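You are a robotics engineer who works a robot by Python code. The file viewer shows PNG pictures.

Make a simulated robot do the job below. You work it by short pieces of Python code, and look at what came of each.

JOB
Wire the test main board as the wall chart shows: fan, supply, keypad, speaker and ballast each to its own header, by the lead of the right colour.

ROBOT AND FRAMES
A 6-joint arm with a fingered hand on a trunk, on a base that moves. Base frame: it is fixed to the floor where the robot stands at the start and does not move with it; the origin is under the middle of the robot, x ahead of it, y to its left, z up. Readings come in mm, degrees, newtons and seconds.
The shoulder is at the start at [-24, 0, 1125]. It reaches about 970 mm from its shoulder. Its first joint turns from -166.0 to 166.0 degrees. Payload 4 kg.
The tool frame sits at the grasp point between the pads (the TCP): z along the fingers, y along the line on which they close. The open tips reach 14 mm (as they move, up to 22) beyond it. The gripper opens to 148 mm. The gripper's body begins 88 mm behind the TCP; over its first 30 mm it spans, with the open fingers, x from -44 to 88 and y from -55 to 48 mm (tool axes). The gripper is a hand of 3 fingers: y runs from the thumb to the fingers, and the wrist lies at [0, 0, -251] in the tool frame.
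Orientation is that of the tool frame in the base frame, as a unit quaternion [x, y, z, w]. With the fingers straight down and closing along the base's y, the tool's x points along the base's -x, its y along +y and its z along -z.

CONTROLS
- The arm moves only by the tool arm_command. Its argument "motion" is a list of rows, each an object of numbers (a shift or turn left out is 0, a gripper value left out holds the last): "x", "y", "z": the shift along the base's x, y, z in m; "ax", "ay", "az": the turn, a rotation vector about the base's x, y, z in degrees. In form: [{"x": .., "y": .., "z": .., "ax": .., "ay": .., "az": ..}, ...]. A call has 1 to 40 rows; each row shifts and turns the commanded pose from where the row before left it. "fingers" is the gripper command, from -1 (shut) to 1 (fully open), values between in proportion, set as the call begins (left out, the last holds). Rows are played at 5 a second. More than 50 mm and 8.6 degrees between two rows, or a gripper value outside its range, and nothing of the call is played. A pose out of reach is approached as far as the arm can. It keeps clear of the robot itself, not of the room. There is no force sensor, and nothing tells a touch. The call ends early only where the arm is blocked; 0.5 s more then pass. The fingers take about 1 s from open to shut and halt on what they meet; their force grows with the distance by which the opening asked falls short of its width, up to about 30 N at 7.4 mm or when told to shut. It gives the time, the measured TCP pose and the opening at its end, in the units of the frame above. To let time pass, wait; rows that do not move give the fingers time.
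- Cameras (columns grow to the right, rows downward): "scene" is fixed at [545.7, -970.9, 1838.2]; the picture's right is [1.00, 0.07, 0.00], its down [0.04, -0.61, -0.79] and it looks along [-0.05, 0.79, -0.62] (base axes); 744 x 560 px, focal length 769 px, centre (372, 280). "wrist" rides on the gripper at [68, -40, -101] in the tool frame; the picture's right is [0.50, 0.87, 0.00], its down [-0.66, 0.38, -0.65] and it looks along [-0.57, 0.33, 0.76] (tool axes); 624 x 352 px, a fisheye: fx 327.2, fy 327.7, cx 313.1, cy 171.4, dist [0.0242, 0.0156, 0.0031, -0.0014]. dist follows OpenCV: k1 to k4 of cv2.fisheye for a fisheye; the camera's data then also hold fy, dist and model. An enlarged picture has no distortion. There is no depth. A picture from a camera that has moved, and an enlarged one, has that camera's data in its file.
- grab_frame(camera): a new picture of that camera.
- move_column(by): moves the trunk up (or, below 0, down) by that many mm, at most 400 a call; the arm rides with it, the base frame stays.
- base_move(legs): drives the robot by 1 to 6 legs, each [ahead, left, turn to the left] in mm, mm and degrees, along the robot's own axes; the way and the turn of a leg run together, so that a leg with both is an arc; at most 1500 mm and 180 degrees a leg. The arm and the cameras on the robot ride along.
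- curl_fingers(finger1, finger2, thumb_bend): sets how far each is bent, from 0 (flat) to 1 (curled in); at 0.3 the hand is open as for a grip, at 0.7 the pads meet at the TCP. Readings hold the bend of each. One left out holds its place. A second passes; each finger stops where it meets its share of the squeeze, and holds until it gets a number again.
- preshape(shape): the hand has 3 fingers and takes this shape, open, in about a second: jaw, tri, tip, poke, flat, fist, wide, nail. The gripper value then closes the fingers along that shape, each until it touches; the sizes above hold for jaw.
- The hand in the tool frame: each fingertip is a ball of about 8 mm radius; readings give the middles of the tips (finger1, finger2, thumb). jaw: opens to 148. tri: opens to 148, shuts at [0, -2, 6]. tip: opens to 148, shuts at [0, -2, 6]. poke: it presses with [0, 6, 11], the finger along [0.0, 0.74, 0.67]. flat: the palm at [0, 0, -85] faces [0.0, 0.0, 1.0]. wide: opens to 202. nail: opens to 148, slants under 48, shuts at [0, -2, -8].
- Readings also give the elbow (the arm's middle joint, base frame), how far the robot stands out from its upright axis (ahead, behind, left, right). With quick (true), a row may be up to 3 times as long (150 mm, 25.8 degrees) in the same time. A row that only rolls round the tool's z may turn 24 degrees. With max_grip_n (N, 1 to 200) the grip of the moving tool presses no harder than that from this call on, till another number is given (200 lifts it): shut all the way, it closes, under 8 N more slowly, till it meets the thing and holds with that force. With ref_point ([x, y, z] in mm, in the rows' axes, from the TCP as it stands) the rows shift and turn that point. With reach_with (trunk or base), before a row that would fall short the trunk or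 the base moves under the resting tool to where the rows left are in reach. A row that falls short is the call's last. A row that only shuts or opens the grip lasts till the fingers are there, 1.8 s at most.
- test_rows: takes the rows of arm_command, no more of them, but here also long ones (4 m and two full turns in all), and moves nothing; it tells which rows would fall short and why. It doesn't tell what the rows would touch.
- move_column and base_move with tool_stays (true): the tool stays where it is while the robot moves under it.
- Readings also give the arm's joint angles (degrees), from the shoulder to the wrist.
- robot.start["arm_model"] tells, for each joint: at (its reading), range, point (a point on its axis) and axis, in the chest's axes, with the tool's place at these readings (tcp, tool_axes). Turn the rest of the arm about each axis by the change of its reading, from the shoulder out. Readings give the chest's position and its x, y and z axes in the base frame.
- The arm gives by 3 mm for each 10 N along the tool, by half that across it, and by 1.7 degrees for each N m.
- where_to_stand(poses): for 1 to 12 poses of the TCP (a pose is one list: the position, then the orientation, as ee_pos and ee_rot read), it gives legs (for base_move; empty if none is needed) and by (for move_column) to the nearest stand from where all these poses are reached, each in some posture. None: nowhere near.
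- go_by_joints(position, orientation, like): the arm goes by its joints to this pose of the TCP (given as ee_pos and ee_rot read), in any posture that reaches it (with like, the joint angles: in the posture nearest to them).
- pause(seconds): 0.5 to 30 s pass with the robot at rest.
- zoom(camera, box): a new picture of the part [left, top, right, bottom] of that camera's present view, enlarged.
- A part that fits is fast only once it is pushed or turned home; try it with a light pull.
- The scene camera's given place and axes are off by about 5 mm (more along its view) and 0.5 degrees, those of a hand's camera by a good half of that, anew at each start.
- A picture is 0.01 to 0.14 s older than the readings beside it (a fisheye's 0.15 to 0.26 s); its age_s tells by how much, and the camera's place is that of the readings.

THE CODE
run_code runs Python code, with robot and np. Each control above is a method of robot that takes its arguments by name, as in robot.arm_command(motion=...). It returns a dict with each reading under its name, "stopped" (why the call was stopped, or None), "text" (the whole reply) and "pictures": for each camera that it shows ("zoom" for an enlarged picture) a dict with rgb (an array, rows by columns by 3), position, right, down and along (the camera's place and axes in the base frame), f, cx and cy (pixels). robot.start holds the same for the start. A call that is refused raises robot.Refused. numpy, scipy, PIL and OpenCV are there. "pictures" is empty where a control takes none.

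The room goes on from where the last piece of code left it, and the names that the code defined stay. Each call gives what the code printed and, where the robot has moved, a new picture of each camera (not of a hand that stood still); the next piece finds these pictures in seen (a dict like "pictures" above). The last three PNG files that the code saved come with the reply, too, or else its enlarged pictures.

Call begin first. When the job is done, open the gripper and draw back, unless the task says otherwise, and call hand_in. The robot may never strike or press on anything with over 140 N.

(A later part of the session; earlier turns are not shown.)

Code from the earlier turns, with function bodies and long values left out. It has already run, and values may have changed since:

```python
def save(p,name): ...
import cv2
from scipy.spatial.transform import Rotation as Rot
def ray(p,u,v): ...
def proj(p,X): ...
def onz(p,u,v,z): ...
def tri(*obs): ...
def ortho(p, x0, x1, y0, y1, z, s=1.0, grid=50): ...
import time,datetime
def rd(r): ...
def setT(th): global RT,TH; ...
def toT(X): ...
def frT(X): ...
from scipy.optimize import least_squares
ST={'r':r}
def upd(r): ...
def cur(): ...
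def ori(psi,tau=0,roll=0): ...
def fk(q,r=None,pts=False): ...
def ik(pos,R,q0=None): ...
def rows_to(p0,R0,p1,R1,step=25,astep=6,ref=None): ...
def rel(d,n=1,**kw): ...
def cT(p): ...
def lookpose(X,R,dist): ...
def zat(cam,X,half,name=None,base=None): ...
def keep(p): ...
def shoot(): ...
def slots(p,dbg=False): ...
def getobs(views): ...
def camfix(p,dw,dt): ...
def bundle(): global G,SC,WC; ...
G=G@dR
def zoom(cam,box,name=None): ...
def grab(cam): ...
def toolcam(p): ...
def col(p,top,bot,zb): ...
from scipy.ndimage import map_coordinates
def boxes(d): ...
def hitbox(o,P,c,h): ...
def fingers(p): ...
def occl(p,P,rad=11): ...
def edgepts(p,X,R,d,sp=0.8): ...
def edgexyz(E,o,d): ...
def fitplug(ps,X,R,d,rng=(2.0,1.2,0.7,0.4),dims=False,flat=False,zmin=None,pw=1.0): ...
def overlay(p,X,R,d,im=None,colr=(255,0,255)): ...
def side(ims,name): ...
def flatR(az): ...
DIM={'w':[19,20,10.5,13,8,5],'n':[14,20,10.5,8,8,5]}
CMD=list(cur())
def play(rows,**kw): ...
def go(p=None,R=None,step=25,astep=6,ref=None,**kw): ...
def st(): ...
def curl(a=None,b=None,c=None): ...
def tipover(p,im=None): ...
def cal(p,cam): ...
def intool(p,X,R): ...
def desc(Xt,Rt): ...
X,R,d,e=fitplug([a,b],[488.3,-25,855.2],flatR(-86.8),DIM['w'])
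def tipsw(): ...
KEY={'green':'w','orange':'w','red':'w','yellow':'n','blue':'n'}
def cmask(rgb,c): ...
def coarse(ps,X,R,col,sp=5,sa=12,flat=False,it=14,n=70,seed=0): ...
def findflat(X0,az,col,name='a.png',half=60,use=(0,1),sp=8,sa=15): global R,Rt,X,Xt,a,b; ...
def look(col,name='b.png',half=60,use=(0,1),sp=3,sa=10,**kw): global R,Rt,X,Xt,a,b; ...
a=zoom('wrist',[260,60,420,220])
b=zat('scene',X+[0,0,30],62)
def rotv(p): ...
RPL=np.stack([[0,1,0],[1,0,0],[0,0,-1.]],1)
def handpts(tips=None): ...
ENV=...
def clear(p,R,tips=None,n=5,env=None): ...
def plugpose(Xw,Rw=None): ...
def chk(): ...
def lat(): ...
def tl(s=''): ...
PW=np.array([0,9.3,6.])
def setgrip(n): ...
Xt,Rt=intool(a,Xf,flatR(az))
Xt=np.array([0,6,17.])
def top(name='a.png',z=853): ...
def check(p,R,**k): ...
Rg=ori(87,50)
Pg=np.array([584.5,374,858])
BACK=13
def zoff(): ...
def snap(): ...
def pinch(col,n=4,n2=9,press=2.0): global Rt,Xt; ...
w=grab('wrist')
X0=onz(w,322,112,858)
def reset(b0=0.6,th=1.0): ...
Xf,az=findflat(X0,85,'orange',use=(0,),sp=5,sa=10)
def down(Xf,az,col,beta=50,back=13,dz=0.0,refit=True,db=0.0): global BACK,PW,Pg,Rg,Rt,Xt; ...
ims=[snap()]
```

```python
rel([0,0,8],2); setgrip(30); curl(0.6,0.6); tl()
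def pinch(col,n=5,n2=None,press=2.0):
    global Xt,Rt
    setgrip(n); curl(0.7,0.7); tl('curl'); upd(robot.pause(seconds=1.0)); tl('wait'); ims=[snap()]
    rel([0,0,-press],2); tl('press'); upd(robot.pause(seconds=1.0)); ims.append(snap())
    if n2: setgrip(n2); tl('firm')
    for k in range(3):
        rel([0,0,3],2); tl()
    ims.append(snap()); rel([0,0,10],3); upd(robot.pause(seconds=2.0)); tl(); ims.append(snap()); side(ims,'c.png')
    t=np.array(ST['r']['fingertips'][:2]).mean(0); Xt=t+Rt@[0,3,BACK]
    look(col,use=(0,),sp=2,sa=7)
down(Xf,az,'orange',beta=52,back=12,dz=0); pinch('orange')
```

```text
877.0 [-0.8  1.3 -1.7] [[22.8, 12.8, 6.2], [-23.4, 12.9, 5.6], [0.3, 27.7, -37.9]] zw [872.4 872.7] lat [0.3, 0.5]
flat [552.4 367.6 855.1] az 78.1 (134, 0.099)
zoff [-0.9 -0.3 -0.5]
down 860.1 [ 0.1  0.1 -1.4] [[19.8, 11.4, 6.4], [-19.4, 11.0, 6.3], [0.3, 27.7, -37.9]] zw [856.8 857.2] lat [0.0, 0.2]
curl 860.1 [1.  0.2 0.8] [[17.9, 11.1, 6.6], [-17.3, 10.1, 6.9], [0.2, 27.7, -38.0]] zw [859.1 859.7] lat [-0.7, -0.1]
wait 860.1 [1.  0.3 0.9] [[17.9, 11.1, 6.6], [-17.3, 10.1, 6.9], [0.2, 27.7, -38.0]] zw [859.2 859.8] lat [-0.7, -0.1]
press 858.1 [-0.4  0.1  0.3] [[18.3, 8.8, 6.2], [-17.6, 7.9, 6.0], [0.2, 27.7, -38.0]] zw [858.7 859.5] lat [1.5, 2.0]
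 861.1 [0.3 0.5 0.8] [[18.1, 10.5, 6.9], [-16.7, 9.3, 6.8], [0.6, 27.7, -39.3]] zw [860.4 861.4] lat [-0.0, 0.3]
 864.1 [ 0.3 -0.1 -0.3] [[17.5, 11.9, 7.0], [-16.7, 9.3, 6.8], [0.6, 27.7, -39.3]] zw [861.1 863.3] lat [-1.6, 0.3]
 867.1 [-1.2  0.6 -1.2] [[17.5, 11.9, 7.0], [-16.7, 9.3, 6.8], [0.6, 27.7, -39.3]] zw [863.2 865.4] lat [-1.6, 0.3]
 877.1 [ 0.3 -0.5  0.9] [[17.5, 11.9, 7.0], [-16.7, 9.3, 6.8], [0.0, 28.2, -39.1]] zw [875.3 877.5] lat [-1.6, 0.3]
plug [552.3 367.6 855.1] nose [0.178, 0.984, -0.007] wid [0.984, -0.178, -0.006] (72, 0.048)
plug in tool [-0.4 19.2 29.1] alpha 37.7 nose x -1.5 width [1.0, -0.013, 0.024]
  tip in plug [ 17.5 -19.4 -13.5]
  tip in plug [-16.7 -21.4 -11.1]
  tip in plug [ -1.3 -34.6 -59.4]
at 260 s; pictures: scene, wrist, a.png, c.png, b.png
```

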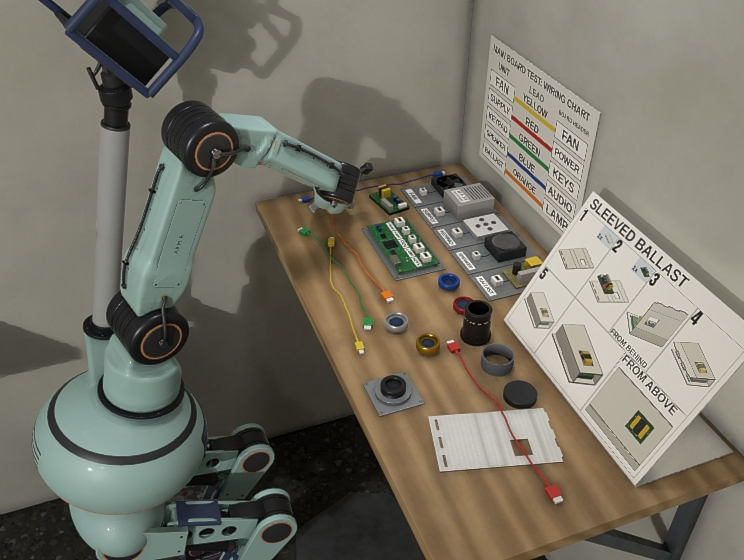

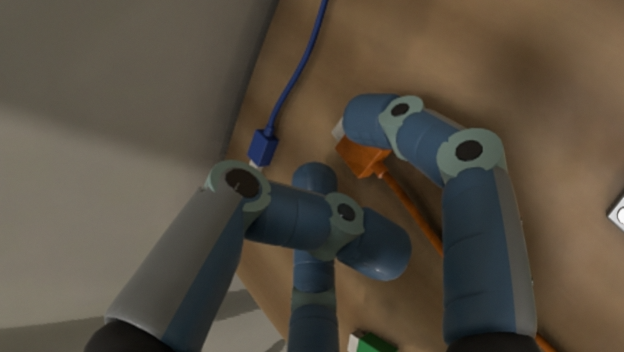

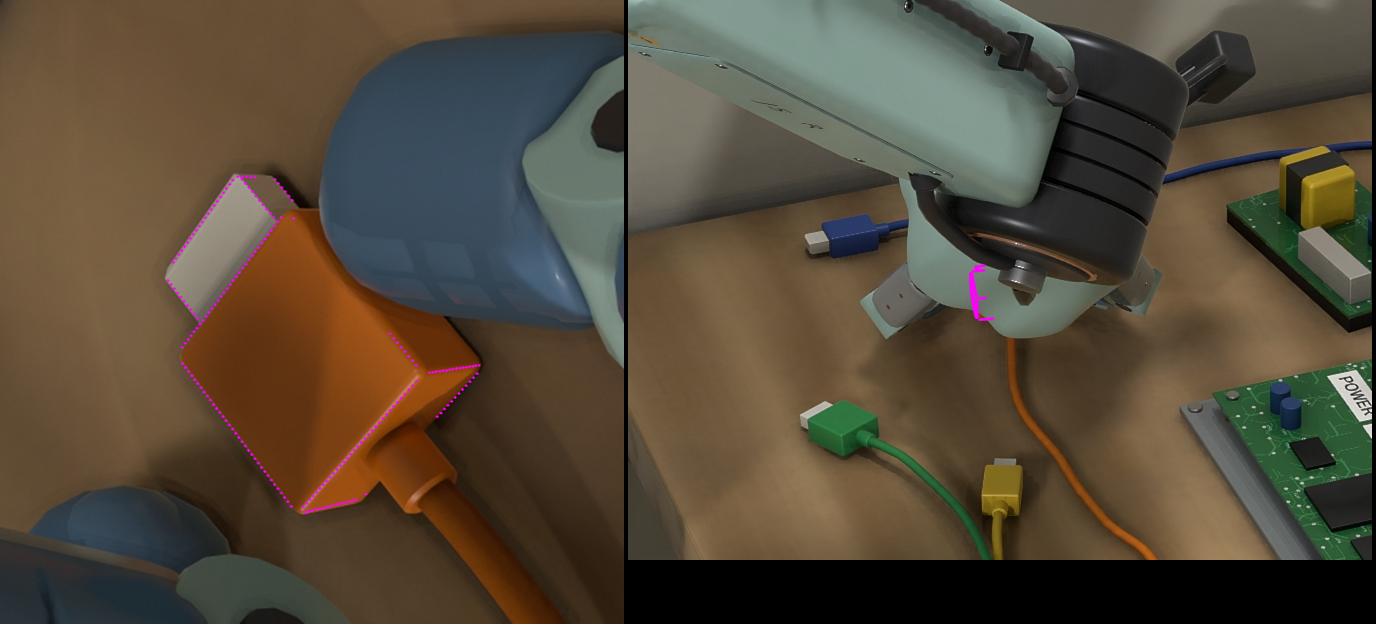

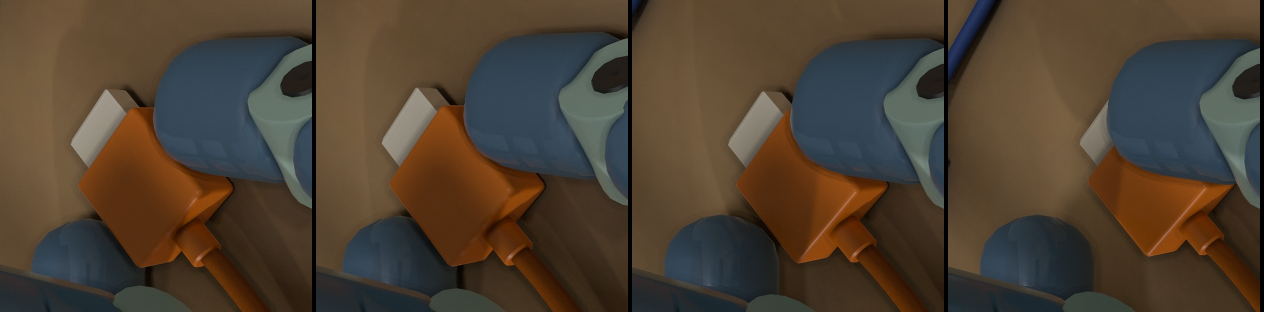

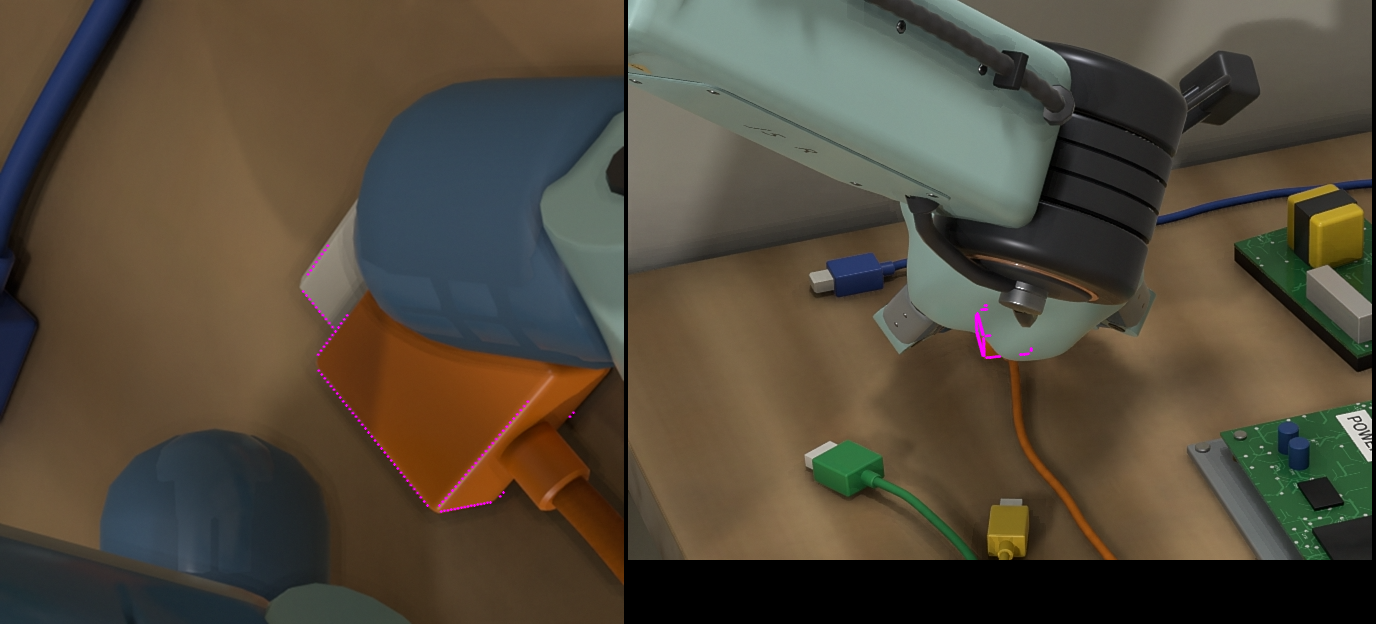

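```python
setgrip(30); curl(0.6,0.6); tl()
def pinch(col,n=12,n2=None,press=0.0):
    global Xt,Rt
    setgrip(n); curl(0.7,0.7); tl('curl'); upd(robot.pause(seconds=1.0)); tl('wait'); ims=[snap()]
    if press: rel([0,0,-press],2); tl('press')
    if n2: setgrip(n2); tl('firm')
    for k in range(4):
        rel([0,0,2.5],2); tl()
        if k in(1,3): ims.append(snap())
    rel([0,0,8],3); upd(robot.pause(seconds=2.0)); tl(); ims.append(snap()); side(ims,'c.png')
    t=np.array(ST['r']['fingertips'][:2]).mean(0); Xt=t+Rt@[0,3,BACK]
    look(col,use=(0,),sp=2,sa=7)
down(Xf,az,'orange',beta=52,back=12,dz=-2.0); pinch('orange')
```

```text
877.1 [ 0.3 -0.5  0.9] [[22.6, 14.0, 6.2], [-21.5, 12.9, 6.1], [0.2, 28.3, -37.8]] zw [874.1 875.1] lat [-0.8, -0.4]
flat [552.1 367.8 855. ] az 78.7 (140, 0.11)
zoff [-0.  -0.2 -0.7]
down 857.9 [-1.3  0.2  1.4] [[19.9, 10.1, 5.7], [-18.4, 10.1, 5.9], [0.3, 27.7, -38.6]] zw [858.8 858.7] lat [1.2, 0.5]
curl 857.9 [-0.2 -1.3 -0.9] [[17.5, 8.7, 5.9], [-16.8, 8.0, 5.5], [-0.5, 29.5, -38.2]] zw [857.4 858.4] lat [1.2, 1.5]
wait 857.9 [-0.2 -1.2 -0.9] [[17.5, 8.7, 5.9], [-16.8, 8.0, 5.5], [-0.5, 29.5, -38.2]] zw [857.4 858.4] lat [1.2, 1.5]
 860.4 [ 0.4 -0.5 -1. ] [[18.1, 7.4, 6.3], [-17.1, 8.1, 6.8], [0.2, 27.8, -37.2]] zw [860.7 859.9] lat [2.6, 1.5]
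 862.9 [-0.2  0.4 -1. ] [[18.1, 7.4, 6.3], [-17.1, 8.1, 6.8], [0.2, 27.8, -37.2]] zw [863.2 862.4] lat [2.6, 1.5]
 865.4 [-0.3 -0.4 -0.5] [[18.1, 7.4, 6.3], [-17.1, 8.1, 6.8], [0.2, 27.8, -37.2]] zw [866.2 865.4] lat [2.6, 1.5]
 867.9 [-1.4  0.4 -0.1] [[18.1, 7.4, 6.3], [-17.1, 8.1, 6.8], [0.2, 27.8, -37.2]] zw [869.1 868.3] lat [2.6, 1.5]
 875.9 [ 0.3  0.3 -0.7] [[18.1, 7.4, 6.3], [-17.1, 8.1, 6.8], [0.0, 28.2, -39.1]] zw [876.5 875.7] lat [2.6, 1.5]
plug [549.6 369.6 854.3] nose [0.101, 0.995, -0.01] wid [0.995, -0.101, -0.011] (72, 0.03)
plug in tool [-2.8 17.8 29.6] alpha 37.5 nose x -5.4 width [0.996, -0.051, 0.08]
  tip in plug [ 19.4 -22.6 -14.1]
  tip in plug [-15.6 -21.4 -10.8]
  tip in plug [ -3.3 -33.6 -60.9]
at 273 s; pictures: scene, wrist, a.png, c.png, b.png
```

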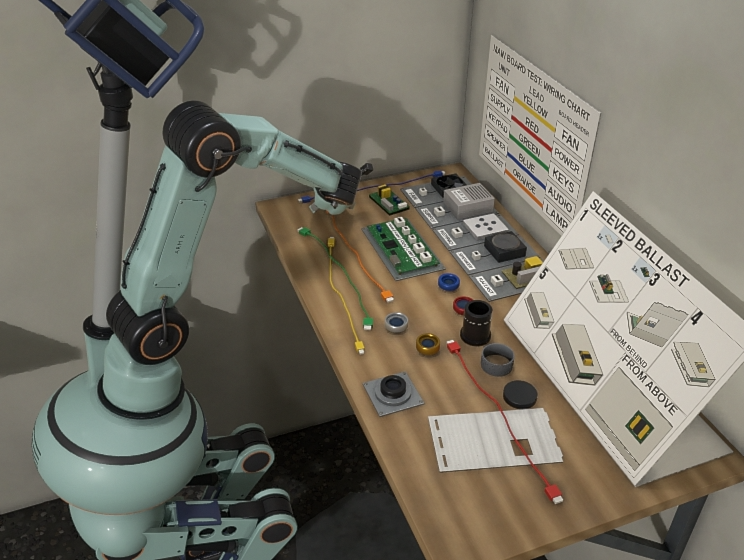

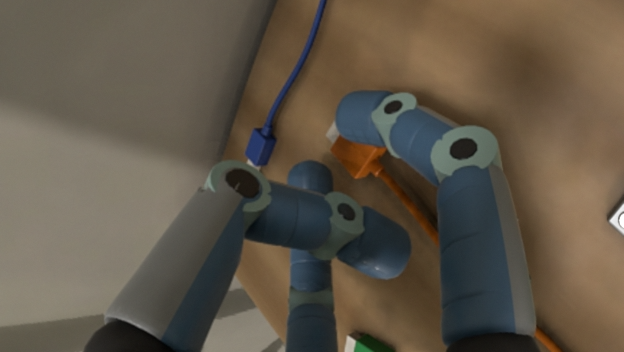

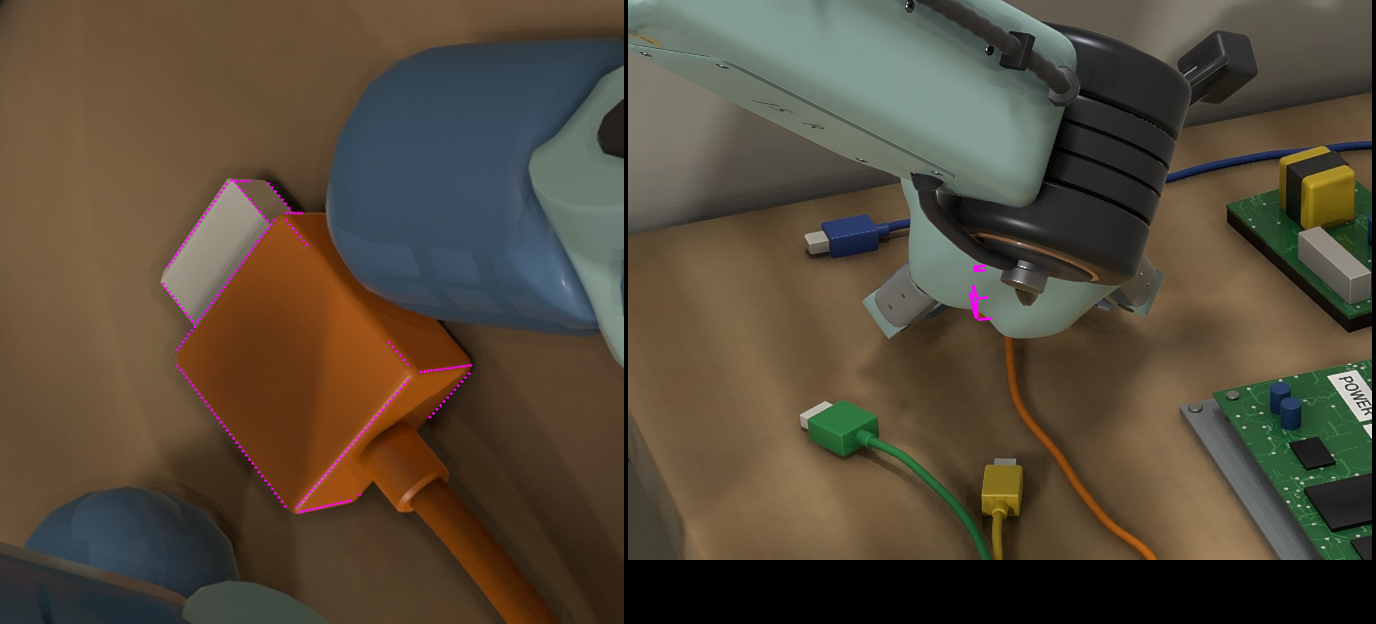

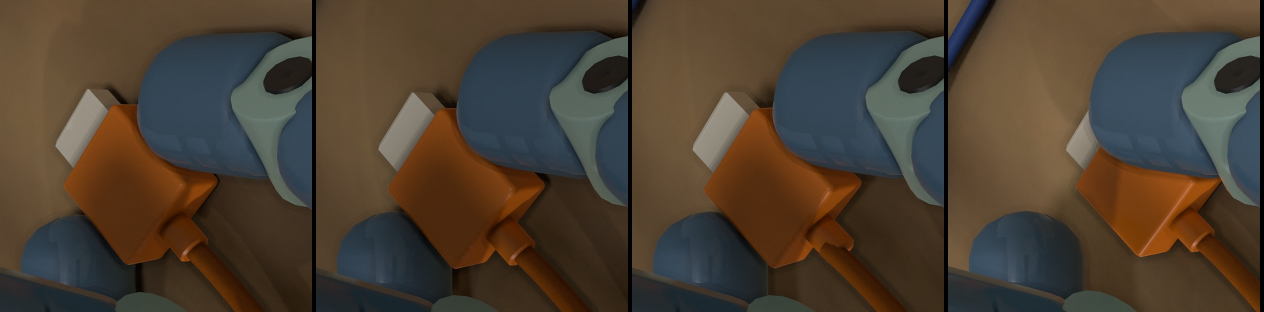

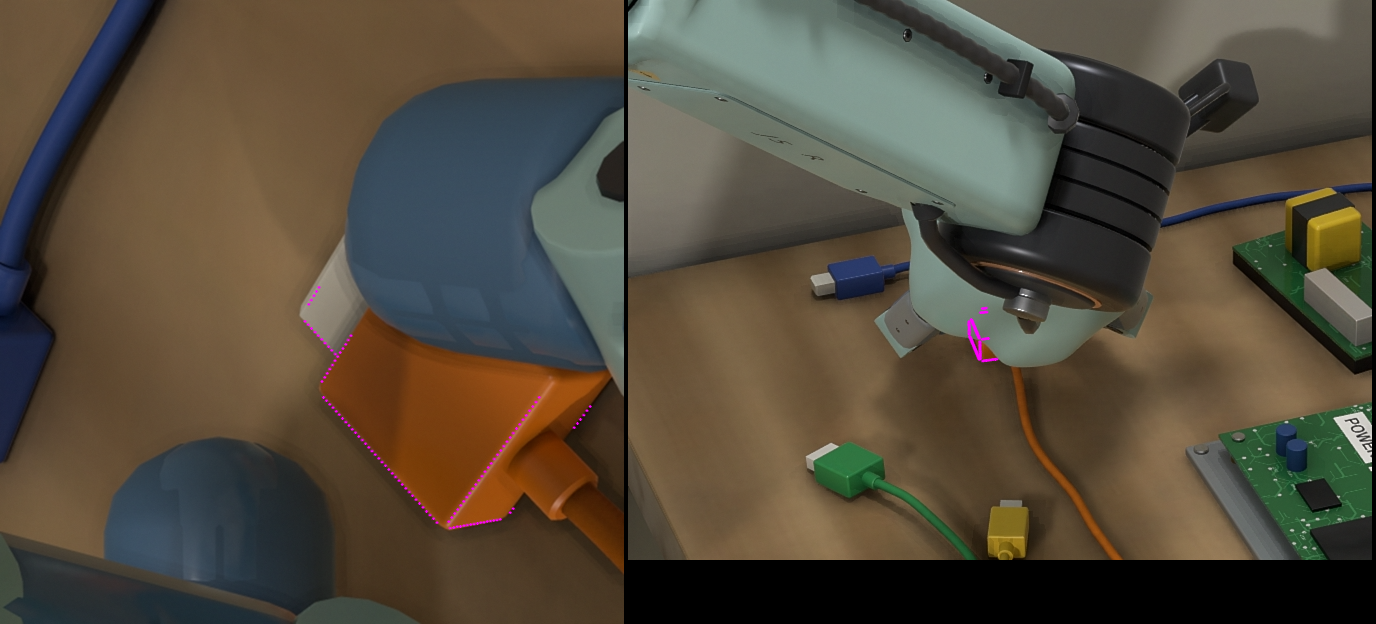

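```python
setgrip(30); curl(0.6,0.6,0.45); curl(0.6,0.6,0.45); tl()
Xf=np.array([549.6,369.6,855]); az=84
setgrip(6)
down(Xf,az,'orange',beta=50,back=12,dz=-1.0,db=-0.011)
curl(0.7,0.7); tl('curl'); upd(robot.pause(seconds=1.5)); tl('wait'); ims=[snap()]
for k in range(4):
    rel([0,0,2.5],2); tl(); ims.append(snap())
side(ims,'c.png')
```

```text
875.9 [ 0.3  0.3 -0.7] [[23.2, 13.1, 6.0], [-22.8, 12.5, 6.6], [0.5, -55.2, 6.0]] zw [872.1 872.3] lat [0.3, 0.6]
flat [549.  369.2 855.2] az 83.2 (135, 0.067)
zoff [-0.4 -1.6 -0.5]
down 859.3 [-1.7 -2.1 -0.3] [[21.4, 11.5, 5.9], [-21.1, 11.2, 6.1], [0.5, -55.2, 6.0]] zw [857.2 857.5] lat [0.7, 0.9]
curl 859.3 [-1.8 -1.8 -0.6] [[14.8, 8.9, 5.9], [-18.7, 10.2, 5.6], [0.5, -55.2, 6.0]] zw [858.9 858.3] lat [-0.3, 0.5]
wait 859.3 [-1.8 -1.8 -0.6] [[14.8, 8.9, 5.9], [-18.7, 10.2, 5.6], [0.5, -55.2, 6.0]] zw [859.  858.2] lat [-0.3, 0.5]
 861.8 [-0.1 -1.4 -0.5] [[15.1, 11.3, 7.5], [-16.9, 12.1, 6.0], [0.5, -55.2, 6.0]] zw [858.7 859.2] lat [-2.2, -2.0]
 864.3 [ 0.   0.4 -1.2] [[15.4, 11.9, 7.1], [-16.5, 11.6, 7.2], [0.5, -55.2, 6.0]] zw [860.3 860.6] lat [-2.6, -1.8]
 866.8 [ 0.3  0.9 -0.9] [[15.4, 11.9, 7.1], [-16.5, 11.6, 7.2], [0.5, -55.2, 6.0]] zw [863.1 863.4] lat [-2.6, -1.8]
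 869.3 [-1.3  0.8 -0.8] [[15.4, 11.9, 7.1], [-16.5, 11.6, 7.2], [0.5, -55.2, 6.0]] zw [865.7 866. ] lat [-2.6, -1.8]
at 285 s; pictures: scene, wrist, a.png, c.png
```

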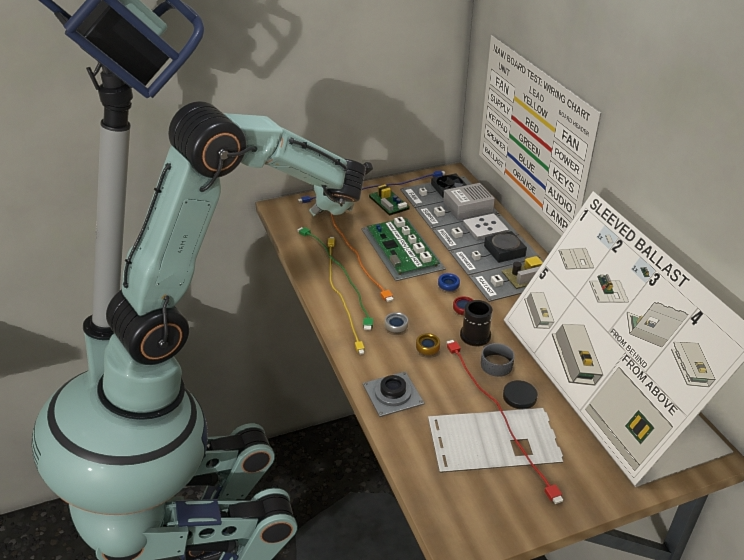

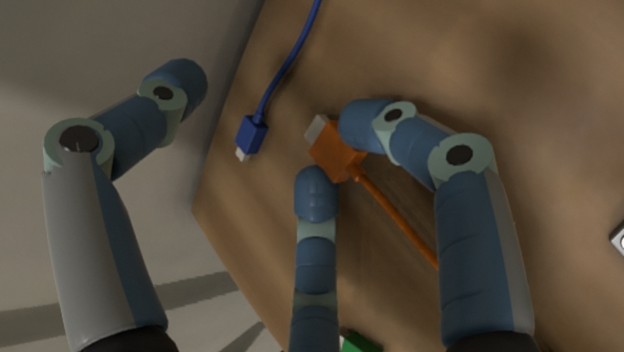

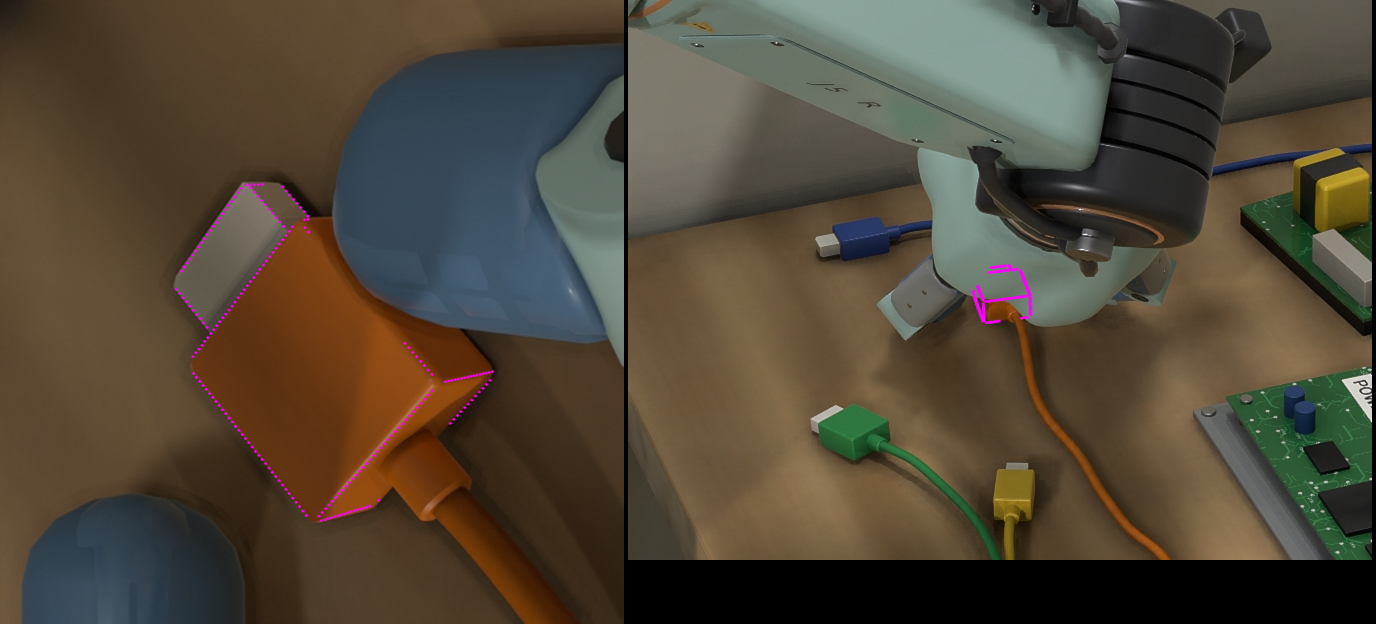

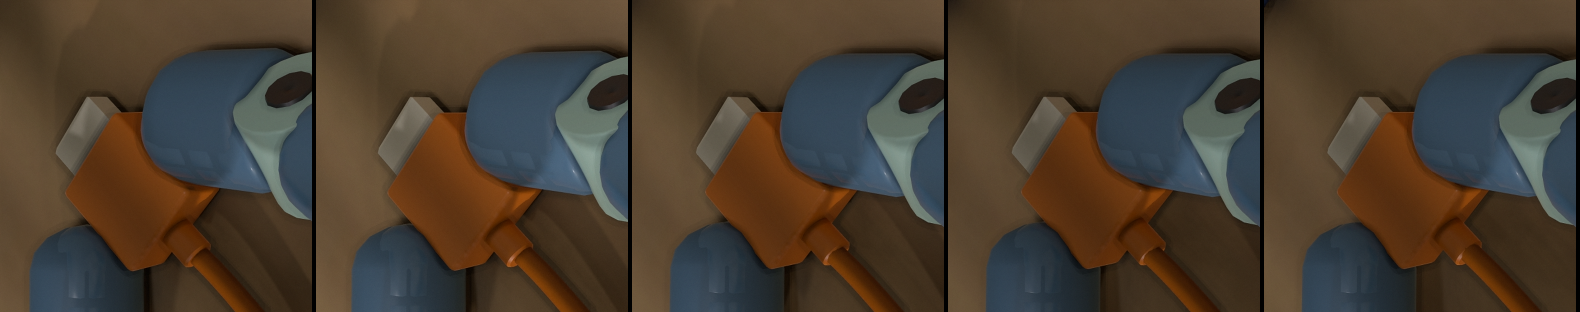

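```python
rel([0,0,4],2)
for n in (9,12):
    setgrip(n); upd(robot.pause(seconds=1)); tl(str(n))
def guess():
    global Xt
    t=np.array(ST['r']['fingertips'][:2]).mean(0); Xt=t+Rt@[0,3,BACK]
def thumbgap():
    P=np.array([[0,-8,5.5],[0,-4.6,3.4],[0,0.6,1.3],[0,5,-4],[0,10.1,-10.3],[0,20.7,-20.8]]); Q=(P-Xt)@Rt
    return np.linalg.norm(np.maximum(np.abs(Q-[0,0,-10])-[9.5,5.2,10],0),axis=1)
guess(); look('orange',use=(0,),sp=2,sa=7); print('thumb gap',thumbgap())
```

```text
9 873.3 [-1.   0.1 -1.2] [[14.8, 12.5, 7.8], [-16.5, 11.6, 7.2], [0.5, -55.2, 6.0]] zw [868.4 869.6] lat [-3.4, -1.8]
12 873.3 [-1.   0.1 -1.2] [[14.2, 12.8, 8.8], [-18.1, 13.1, 8.0], [0.5, -55.2, 6.0]] zw [867.5 867.9] lat [-4.0, -2.3]
plug [545.6 371.  863.8] nose [0.09, 0.995, 0.031] wid [0.996, -0.09, -0.027] (94, 0.024)
plug in tool [-2.6  7.  21.8] alpha 42.0 nose x -1.6 width [0.999, 0.001, 0.037]
  tip in plug [ 16.3  -4.8 -14. ]
  tip in plug [-16.   -4.3 -13.9]
  tip in plug [  2.4 -56.9  29.8]
thumb gap [16.9 15.8 13.3 13.6 15.2 24.7]
at 289 s; pictures: scene, wrist, b.png
```

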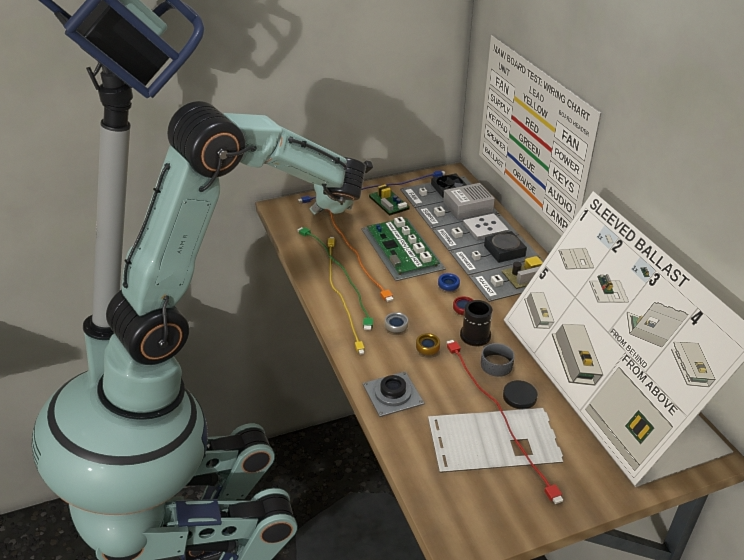

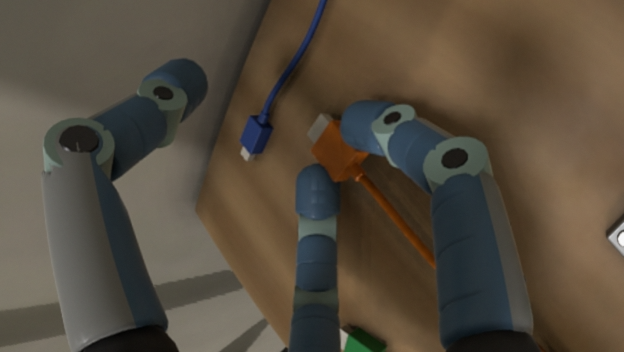

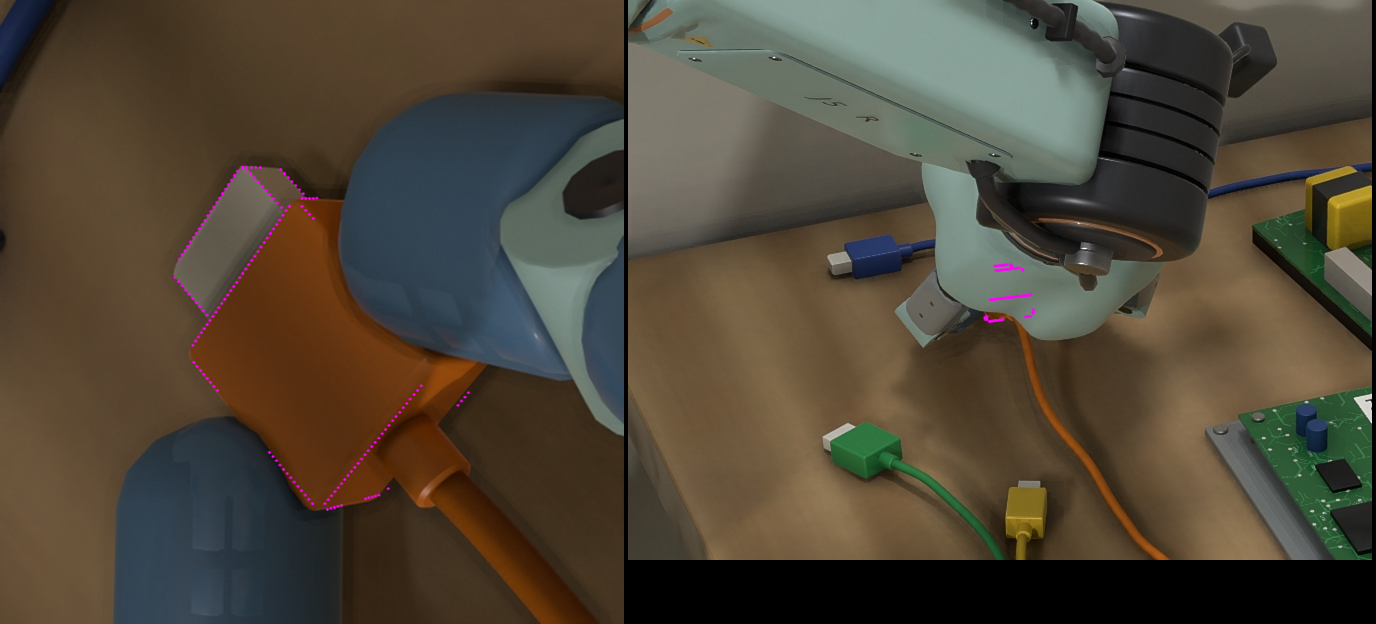

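```python
for c in (0.62,0.78,0.97):
    curl(None,None,c); upd(robot.pause(seconds=0.8)); tl(str(c))
go([555,330,930],ori(90,40),ref=PW,step=15); tl()
go([600,230,1020],ori(135,0),ref=PW,step=20); tl()
go([680,100,1030],ori(180,-20),ref=PW,step=20); tl(); st()
look('orange',sp=2,sa=7)
```

```text
0.62 873.3 [-1.   0.1 -1.2] [[14.2, 12.8, 8.8], [-18.1, 13.1, 8.0], [0.0, -31.7, 6.8]] zw [867.5 867.9] lat [-4.0, -2.3]
0.78 873.3 [-1.   0.1 -1.2] [[14.2, 12.8, 8.8], [-18.1, 13.1, 8.0], [0.0, -9.3, 3.4]] zw [867.5 867.9] lat [-4.0, -2.3]
0.97 873.3 [-1.   0.1 -1.2] [[14.2, 12.8, 8.8], [-18.1, 13.1, 8.0], [0.0, 22.6, -21.4]] zw [867.5 867.9] lat [-4.0, -2.3]
 930.0 [ 0.2 -0.1 -1.3] [[14.2, 12.8, 8.8], [-18.1, 13.1, 8.0], [0.0, 22.6, -21.4]] zw [924.4 924.8] lat [-4.0, -2.3]
 1020.0 [-0.2  0.4 -0.3] [[14.2, 12.8, 8.8], [-18.1, 13.1, 8.0], [0.0, 22.6, -21.4]] zw [1016.9 1017.6] lat [-4.0, -2.3]
 1030.0 [-1.2 -0.6 -0.8] [[14.2, 12.8, 8.8], [-17.4, 12.4, 7.8], [0.0, 22.6, -21.4]] zw [1028.  1028.7] lat [-4.0, -2.0]
t 301.5 p [ 668.    99.4 1031.7] -cmd [-1.2 -0.6 -0.8] [ 0.1 -0.5 -0.2] q [-7.5, 3.7, 0.0, 74.0, -4.3, 68.3, 7.6] tips [[14.2, 12.8, 8.8], [-17.4, 12.4, 7.8], [0.0, 22.6, -21.4]] [0.63, 0.62, 0.96]
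plug [ 681.6  106.  1010.2] nose [-0.732, -0.07, -0.678] wid [0.223, 0.915, -0.336] (70, 0.085)
plug in tool [ 6.8  4.4 25.1] alpha 67.5 nose x -4.1 width [0.915, 0.091, 0.393]
  tip in plug [  1.1 -13.4 -14.5]
  tip in plug [-28.2  -1.9 -12.2]
  tip in plug [-22.8 -29.3 -34. ]
at 302 s; pictures: scene, wrist, b.png
```

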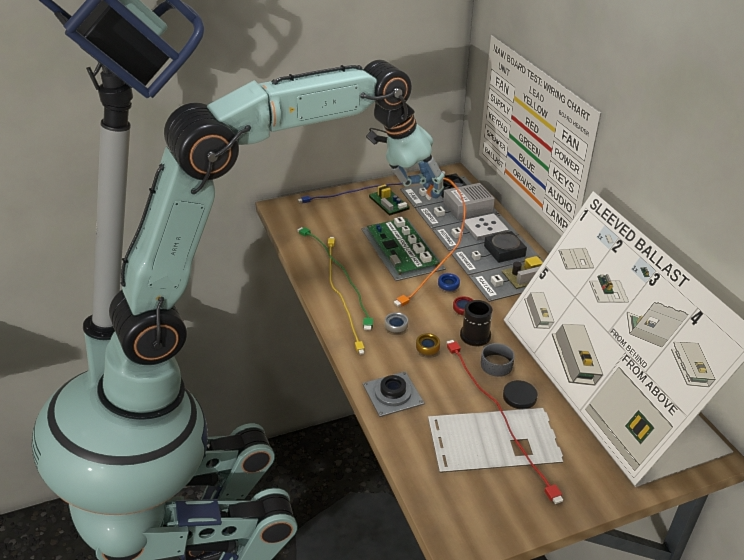

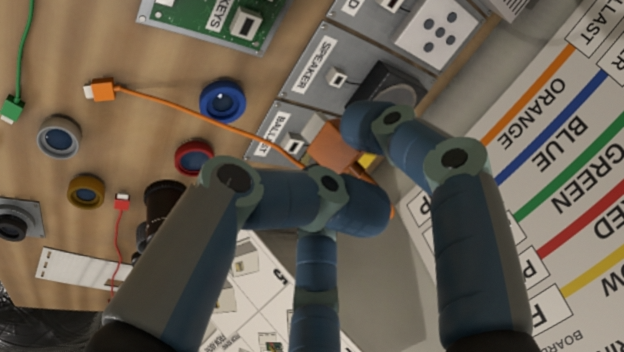

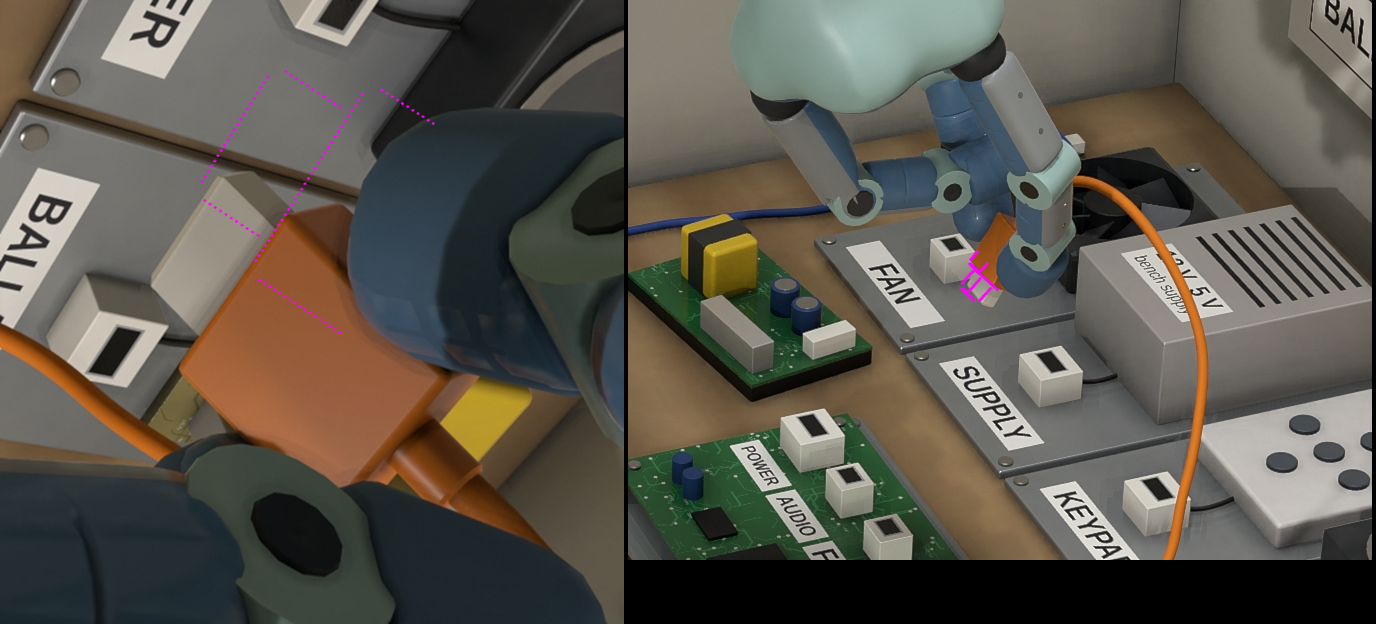

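```python
def mkRt(alpha,nx,wid):
    z=np.array([np.sin(np.radians(nx)),-np.sin(np.radians(alpha)),np.cos(np.radians(alpha))]); z/=np.linalg.norm(z); x=np.array(wid,float); x-=z*(x@z); x/=np.linalg.norm(x); return np.stack([x,np.cross(z,x),z],1)
Xt=np.array([-2.6,7,21.8]); Rt=mkRt(42,-1.6,[0.999,0.001,0.037])
curl(None,None,1.0); upd(robot.pause(seconds=0.8)); tl()
HK=['w','n','n','w','w','n','w','w','n','w']
def hdrpts(j,p,plug=None):
    W,D_,sw=(20,18,14.4) if HK[j]=='w' else (15,13,9.4); c=G[j]; o=p['position']-c; P=[];A=[]
    def seg(a_,b_,m=1.0):
        a_=np.array(a_,float);b_=np.array(b_,float);L=np.linalg.norm(b_-a_);u=(b_-a_)/L
        for s in np.arange(m,L-m+0.01,0.7): P.append(c+a_+u*s);A.append(u)
    for hx,hy,m in((D_/2-0.1,W/2-0.1,1.2),(3.2,sw/2,0.6)):
        for s in(-1,1): seg([s*hx,-hy,0],[s*hx,hy,0],m); seg([-hx,s*hy,0],[hx,s*hy,0],m)
    for sx in(-1,1):
        for sy in(-1,1):
            if sx*o[0]>D_/2 or sy*o[1]>W/2: seg([sx*(D_/2-.1),sy*(W/2-.1),0],[sx*(D_/2-.1),sy*(W/2-.1),-12])
    P=np.array(P);A=np.array(A); ok=~occl(p,P)
    if plug:
        X_,R_,d=plug
        for c_,h,_ in boxes(d): ok&=~hitbox((p['position']-X_)@R_,(P-X_)@R_,c_,h+0.7)
    return P[ok],A[ok]
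def fitcam(p,js,plug=None,rng=(2.0,1.2,0.6,0.4),sig=1.0):
    im=cv2.GaussianBlur(np.sqrt(p['rgb'].astype(np.float32))*16,(0,0),1.0); t=np.zeros(3); q=dict(p)
    PA=[hdrpts(j,p,plug) for j in js]; P=np.vstack([x[0] for x in PA]); A=np.vstack([x[1] for x in PA])
    if len(P)<10: return q,t,0
    for rg in rng:
        uv=proj(q,P); tt=proj(q,P+A*0.1)-uv; tt/=np.linalg.norm(tt,axis=1)[:,None]; n=np.stack([-tt[:,1],tt[:,0]],1)
        sc=q['f']/((P.mean(0)-q['position'])@q['along']); w=max(2,rg*sc); s=np.arange(-w-1,w+1.01,0.5); Q=uv[:,None]+n[:,None]*s[None,:,None]
        V=np.stack([map_coordinates(im[...,k],[Q[...,1],Q[...,0]],order=1,mode='nearest') for k in range(3)],-1)
        g=np.linalg.norm(V[:,4:]-V[:,:-4],axis=2); ss=s[2:-2]; k=(g*np.exp(-0.5*(ss/w)**2)).argmax(1); gm=g[np.arange(len(k)),k]
        ok=(gm>6)&(k>0)&(k<len(ss)-1)&(uv[:,0]>3)&(uv[:,1]>3)&(uv[:,0]<im.shape[1]-4)&(uv[:,1]<im.shape[0]-4); tg=uv+n*ss[k][:,None]
        if ok.sum()<10: return dict(p),np.zeros(3),0
        def f(v): return np.r_[((proj(p,P[ok]-v)-tg[ok])*n[ok]).sum(1)/sc/0.2,v/sig*3]
        t=least_squares(f,t,loss='soft_l1',f_scale=0.7).x; q['position']=p['position']+t
    q['tool']=(p['tool'][0]+t,p['tool'][1]); return q,t,int(ok.sum())
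def hover(p,js,plug=None,im=None):
    im=np.ascontiguousarray(p['rgb'].copy()) if im is None else im
    for j in js:
        P,_=hdrpts(j,p,plug)
        if len(P):
            for u,v in proj(p,P): cv2.circle(im,(int(round(u*4)),int(round(v*4))),2,(0,255,255),-1,cv2.LINE_AA,2)
    return im
look('orange',sp=0)
```

```text
1030.0 [-1.4 -0.3 -0.9] [[14.2, 12.8, 8.8], [-17.2, 13.0, 8.2], [-0.4, 28.0, -38.7]] zw [1027.8 1028.5] lat [-4.0, -2.7]
plug [ 680.8   98.  1014.4] nose [-0.466, 0.043, -0.884] wid [-0.01, 0.998, 0.054] (153, 0.076)
plug in tool [-1.3  5.3 21. ] alpha 48.1 nose x 2.4 width [0.998, 0.007, -0.055]
  tip in plug [ 16.2  -3.4 -13. ]
  tip in plug [-15.2  -4.9 -14.9]
  tip in plug [  4.3 -29.1 -56.7]
at 303 s; pictures: scene, wrist, b.png
```

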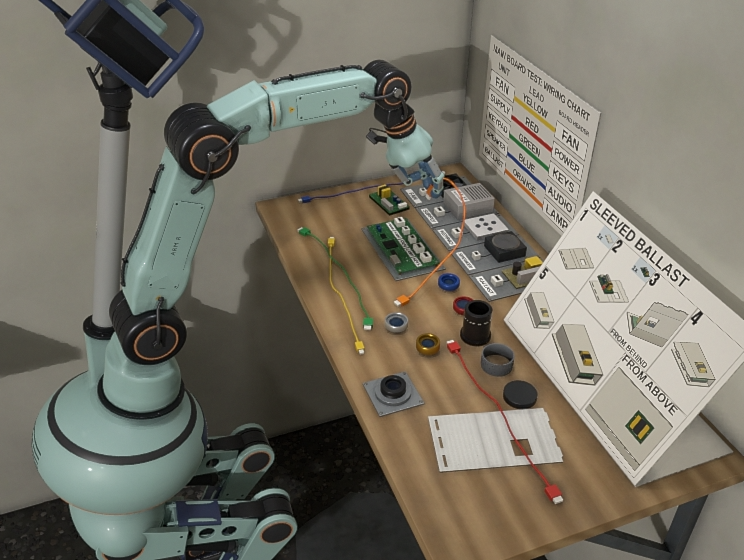

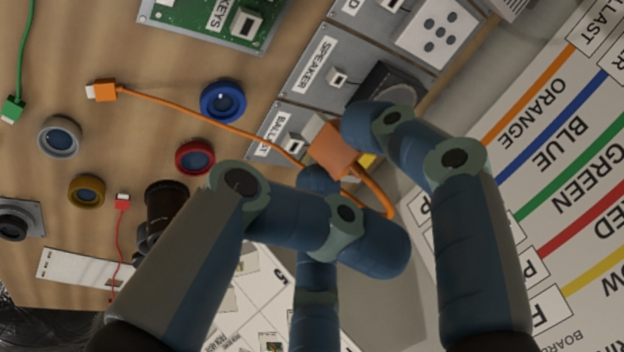

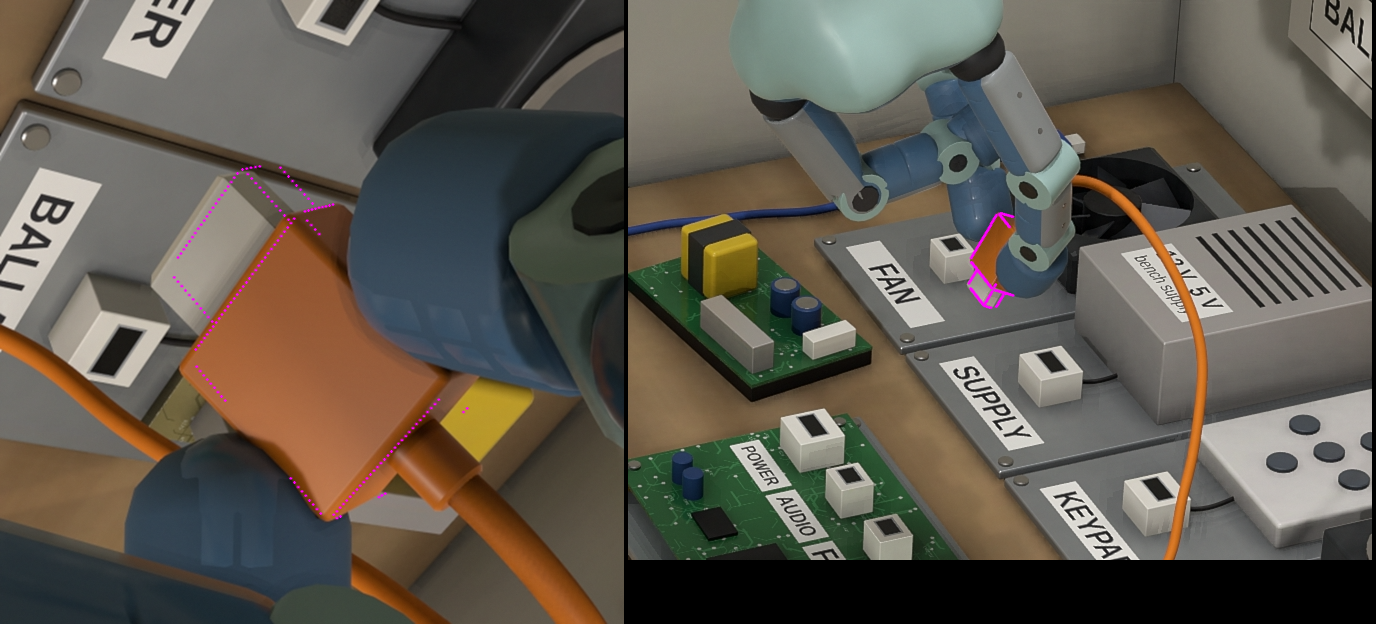

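```python
def gradim(p):
    if 'gim' not in p: p['gim']=cv2.GaussianBlur(np.sqrt(p['rgb'].astype(np.float32))*16,(0,0),1.0)
    return p['gim']
def measure(p,X,R,d,rg,zmin=None):
    im=gradim(p); E=edgepts(p,X,R,d)
    if len(E)==0: return None
    P,A=edgexyz(E,(p['position']-X)@R,d); Pw=P@R.T+X
    uv=proj(p,Pw); t=proj(p,Pw+A@R.T*0.1)-uv; t/=np.linalg.norm(t,axis=1)[:,None]+1e-9; n=np.stack([-t[:,1],t[:,0]],1)
    sc=p['f']/((X-p['position'])@p['along']); w=max(1.5,rg*sc); s=np.arange(-w-1,w+1.01,0.5); Q=uv[:,None]+n[:,None]*s[None,:,None]
    V=np.stack([map_coordinates(im[...,k],[Q[...,1],Q[...,0]],order=1,mode='nearest') for k in range(3)],-1)
    g=np.linalg.norm(V[:,4:]-V[:,:-4],axis=2); ss=s[2:-2]; g2=np.minimum(g,25+g*0.2)*np.exp(-0.5*(ss/w)**2); k=g2.argmax(1); gm=g[np.arange(len(k)),k]
    vis=(uv[:,0]>3)&(uv[:,1]>3)&(uv[:,0]<im.shape[1]-4)&(uv[:,1]<im.shape[0]-4)
    if zmin is not None: vis&=Pw[:,2]>zmin
    ok=(gm>5)&(k>0)&(k<len(ss)-1)&vis
    score=(np.clip(gm/14,0,1)*np.exp(-0.5*(ss[k]/sc/0.35)**2))[vis].sum()-0.25*vis.sum()
    return (p,E[ok],(uv+n*ss[k][:,None])[ok],n[ok],sc,np.clip(gm[ok]/20,0.3,1)*(1 if sc>4 else 0.7)),score
def fit2(ps,X,R,d,offs,rng=(1.6,1.0,0.6,0.4),so=1.0,zmin=None,prior=None):
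    # offs: shift of the plug as seen by the second camera
    X=np.array(X,float); offs=np.array(offs,float); Xp,Rp,sx,sr=prior or (X,R,3,8)
    for rg in rng:
        M=[(i,measure(p,X+offs*i,R,d,rg,zmin)) for i,p in enumerate(ps)]; M=[(i,m[0]) for i,m in M if m and len(m[0][1])]
        def un(v): return X+v[:3],Rot.from_rotvec(np.radians(v[3:6])).as_matrix()@R,offs+v[6:9]
        def f(v):
            X2,R2,o2=un(v); res=[]
            for i,(p,E,tg,n,sc,w) in M:
                Xi=X2+o2*i; P,_=edgexyz(E,(p['position']-Xi)@R2,d); res.append(((proj(p,P@R2.T+Xi)-tg)*n).sum(1)/sc*w/0.15)
            res+=[(X2-Xp)/sx*2,np.degrees(Rot.from_matrix(R2@Rp.T).as_rotvec())/sr*2,np.repeat(o2/so*0.7,16)]
            return np.concatenate(res)
        s_=least_squares(f,np.zeros(9),loss='soft_l1',f_scale=0.7,max_nfev=12); X,R,offs=un(s_.x)
    sc=[measure(p,X+offs*i,R,d,0.5,zmin) for i,p in enumerate(ps)]
    return X,R,offs,[round(m[1],1) if m else 0 for m in sc]
def multi(ps,X,R,d,n=8,sp=1.2,sa=4,so=1.0,zmin=None):
    rg=np.random.default_rng(1); best=None
    for k in range(n):
        X0=X+(rg.normal(0,sp,3) if k else 0); R0=Rot.from_rotvec(np.radians(rg.normal(0,sa,3)*(k>0))).as_matrix()@R
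        o=fit2(ps,X0,R0,d,rg.normal(0,so*0.6,3)*(k>0),so=so,zmin=zmin,prior=(X,R,3,8))
        if best is None or sum(o[3])>sum(best[3]): best=o
    return best
def look(col,name='b.png',half=60,use=(0,1),sp=0,sa=8,js=None,n=6,zmin=None):
    global Xt,Rt,X,R,a,b,OFFS
    w=grab('wrist'); tp,tR=w['tool']; X=tp+tR@Xt; R=tR@Rt; d=DIM[KEY[col]]
    a=zat('wrist',X+(2 if js else -4)*R[:,2],half,base=w); b=zat('scene',X,62); so=1.0
    if js:
        a,t,m=fitcam(a,js,(X,R,d)); print('camfix',t,m); X=X+t; so=0.5; b['tool']=a['tool']
    ps=[(a,b)[i] for i in use]
    if sp: X,R=coarse(ps[:1],X,R,col,sp,sa)
    X,R,OFFS,e=multi(ps,X,R,d,n,so=so,zmin=zmin); Xt,Rt=intool(a,X,R)
    print('plug',X,'nose',R[:,2].round(3).tolist(),'wid',R[:,0].round(3).tolist(),'offs',OFFS,e); desc(Xt,Rt)
    ia,ib=overlay(a,X,R,d),overlay(b,X+OFFS,R,d)
    if js:
        ia=hover(a,js,(X,R,d),ia); tip=X+8*R[:,2]; print('tip-slot',tip-G[js[0]],'scene',tip+OFFS-G[js[0]],'shoulder',X-G[js[0]],'rot err',np.degrees(Rot.from_matrix(R@RPL.T).as_rotvec()))
    u,v=proj(b,X)[0].astype(int); u=np.clip(u,104,744-104); v=np.clip(v,104,560-104)
    crop=cv2.resize(b['rgb'][v-104:v+104,u-104:u+104],None,fx=3,fy=3,interpolation=cv2.INTER_CUBIC)
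    bb=dict(b); bb['rgb']=crop; bb['f']=b['f']*3; bb['cx']=(b['cx']-(u-104)+0.5)*3-0.5; bb['cy']=(b['cy']-(v-104)+0.5)*3-0.5
    ib=overlay(bb,X+OFFS,R,d)
    side([ia,ib],name)
Xt=np.array([-2.6,7,21.8]); Rt=mkRt(44,-1.6,[0.999,0.001,0.037])
t0=time.time(); look('orange'); print(time.time()-t0)
```

```text
plug [ 679.3   97.2 1014.7] nose [-0.538, -0.009, -0.843] wid [0.01, 1.0, -0.018] offs [0.6 0.1 0.5] [np.float64(69.4), np.float64(75.4)]
plug in tool [-2.1  4.  20.1] alpha 52.8 nose x -0.6 width [1.0, 0.001, 0.019]
  tip in plug [ 16.1  -3.9 -14. ]
  tip in plug [-15.3  -3.8 -14.2]
  tip in plug [  0.6 -32.4 -54.7]
10.46490216255188
at 303 s; pictures: b.png
```

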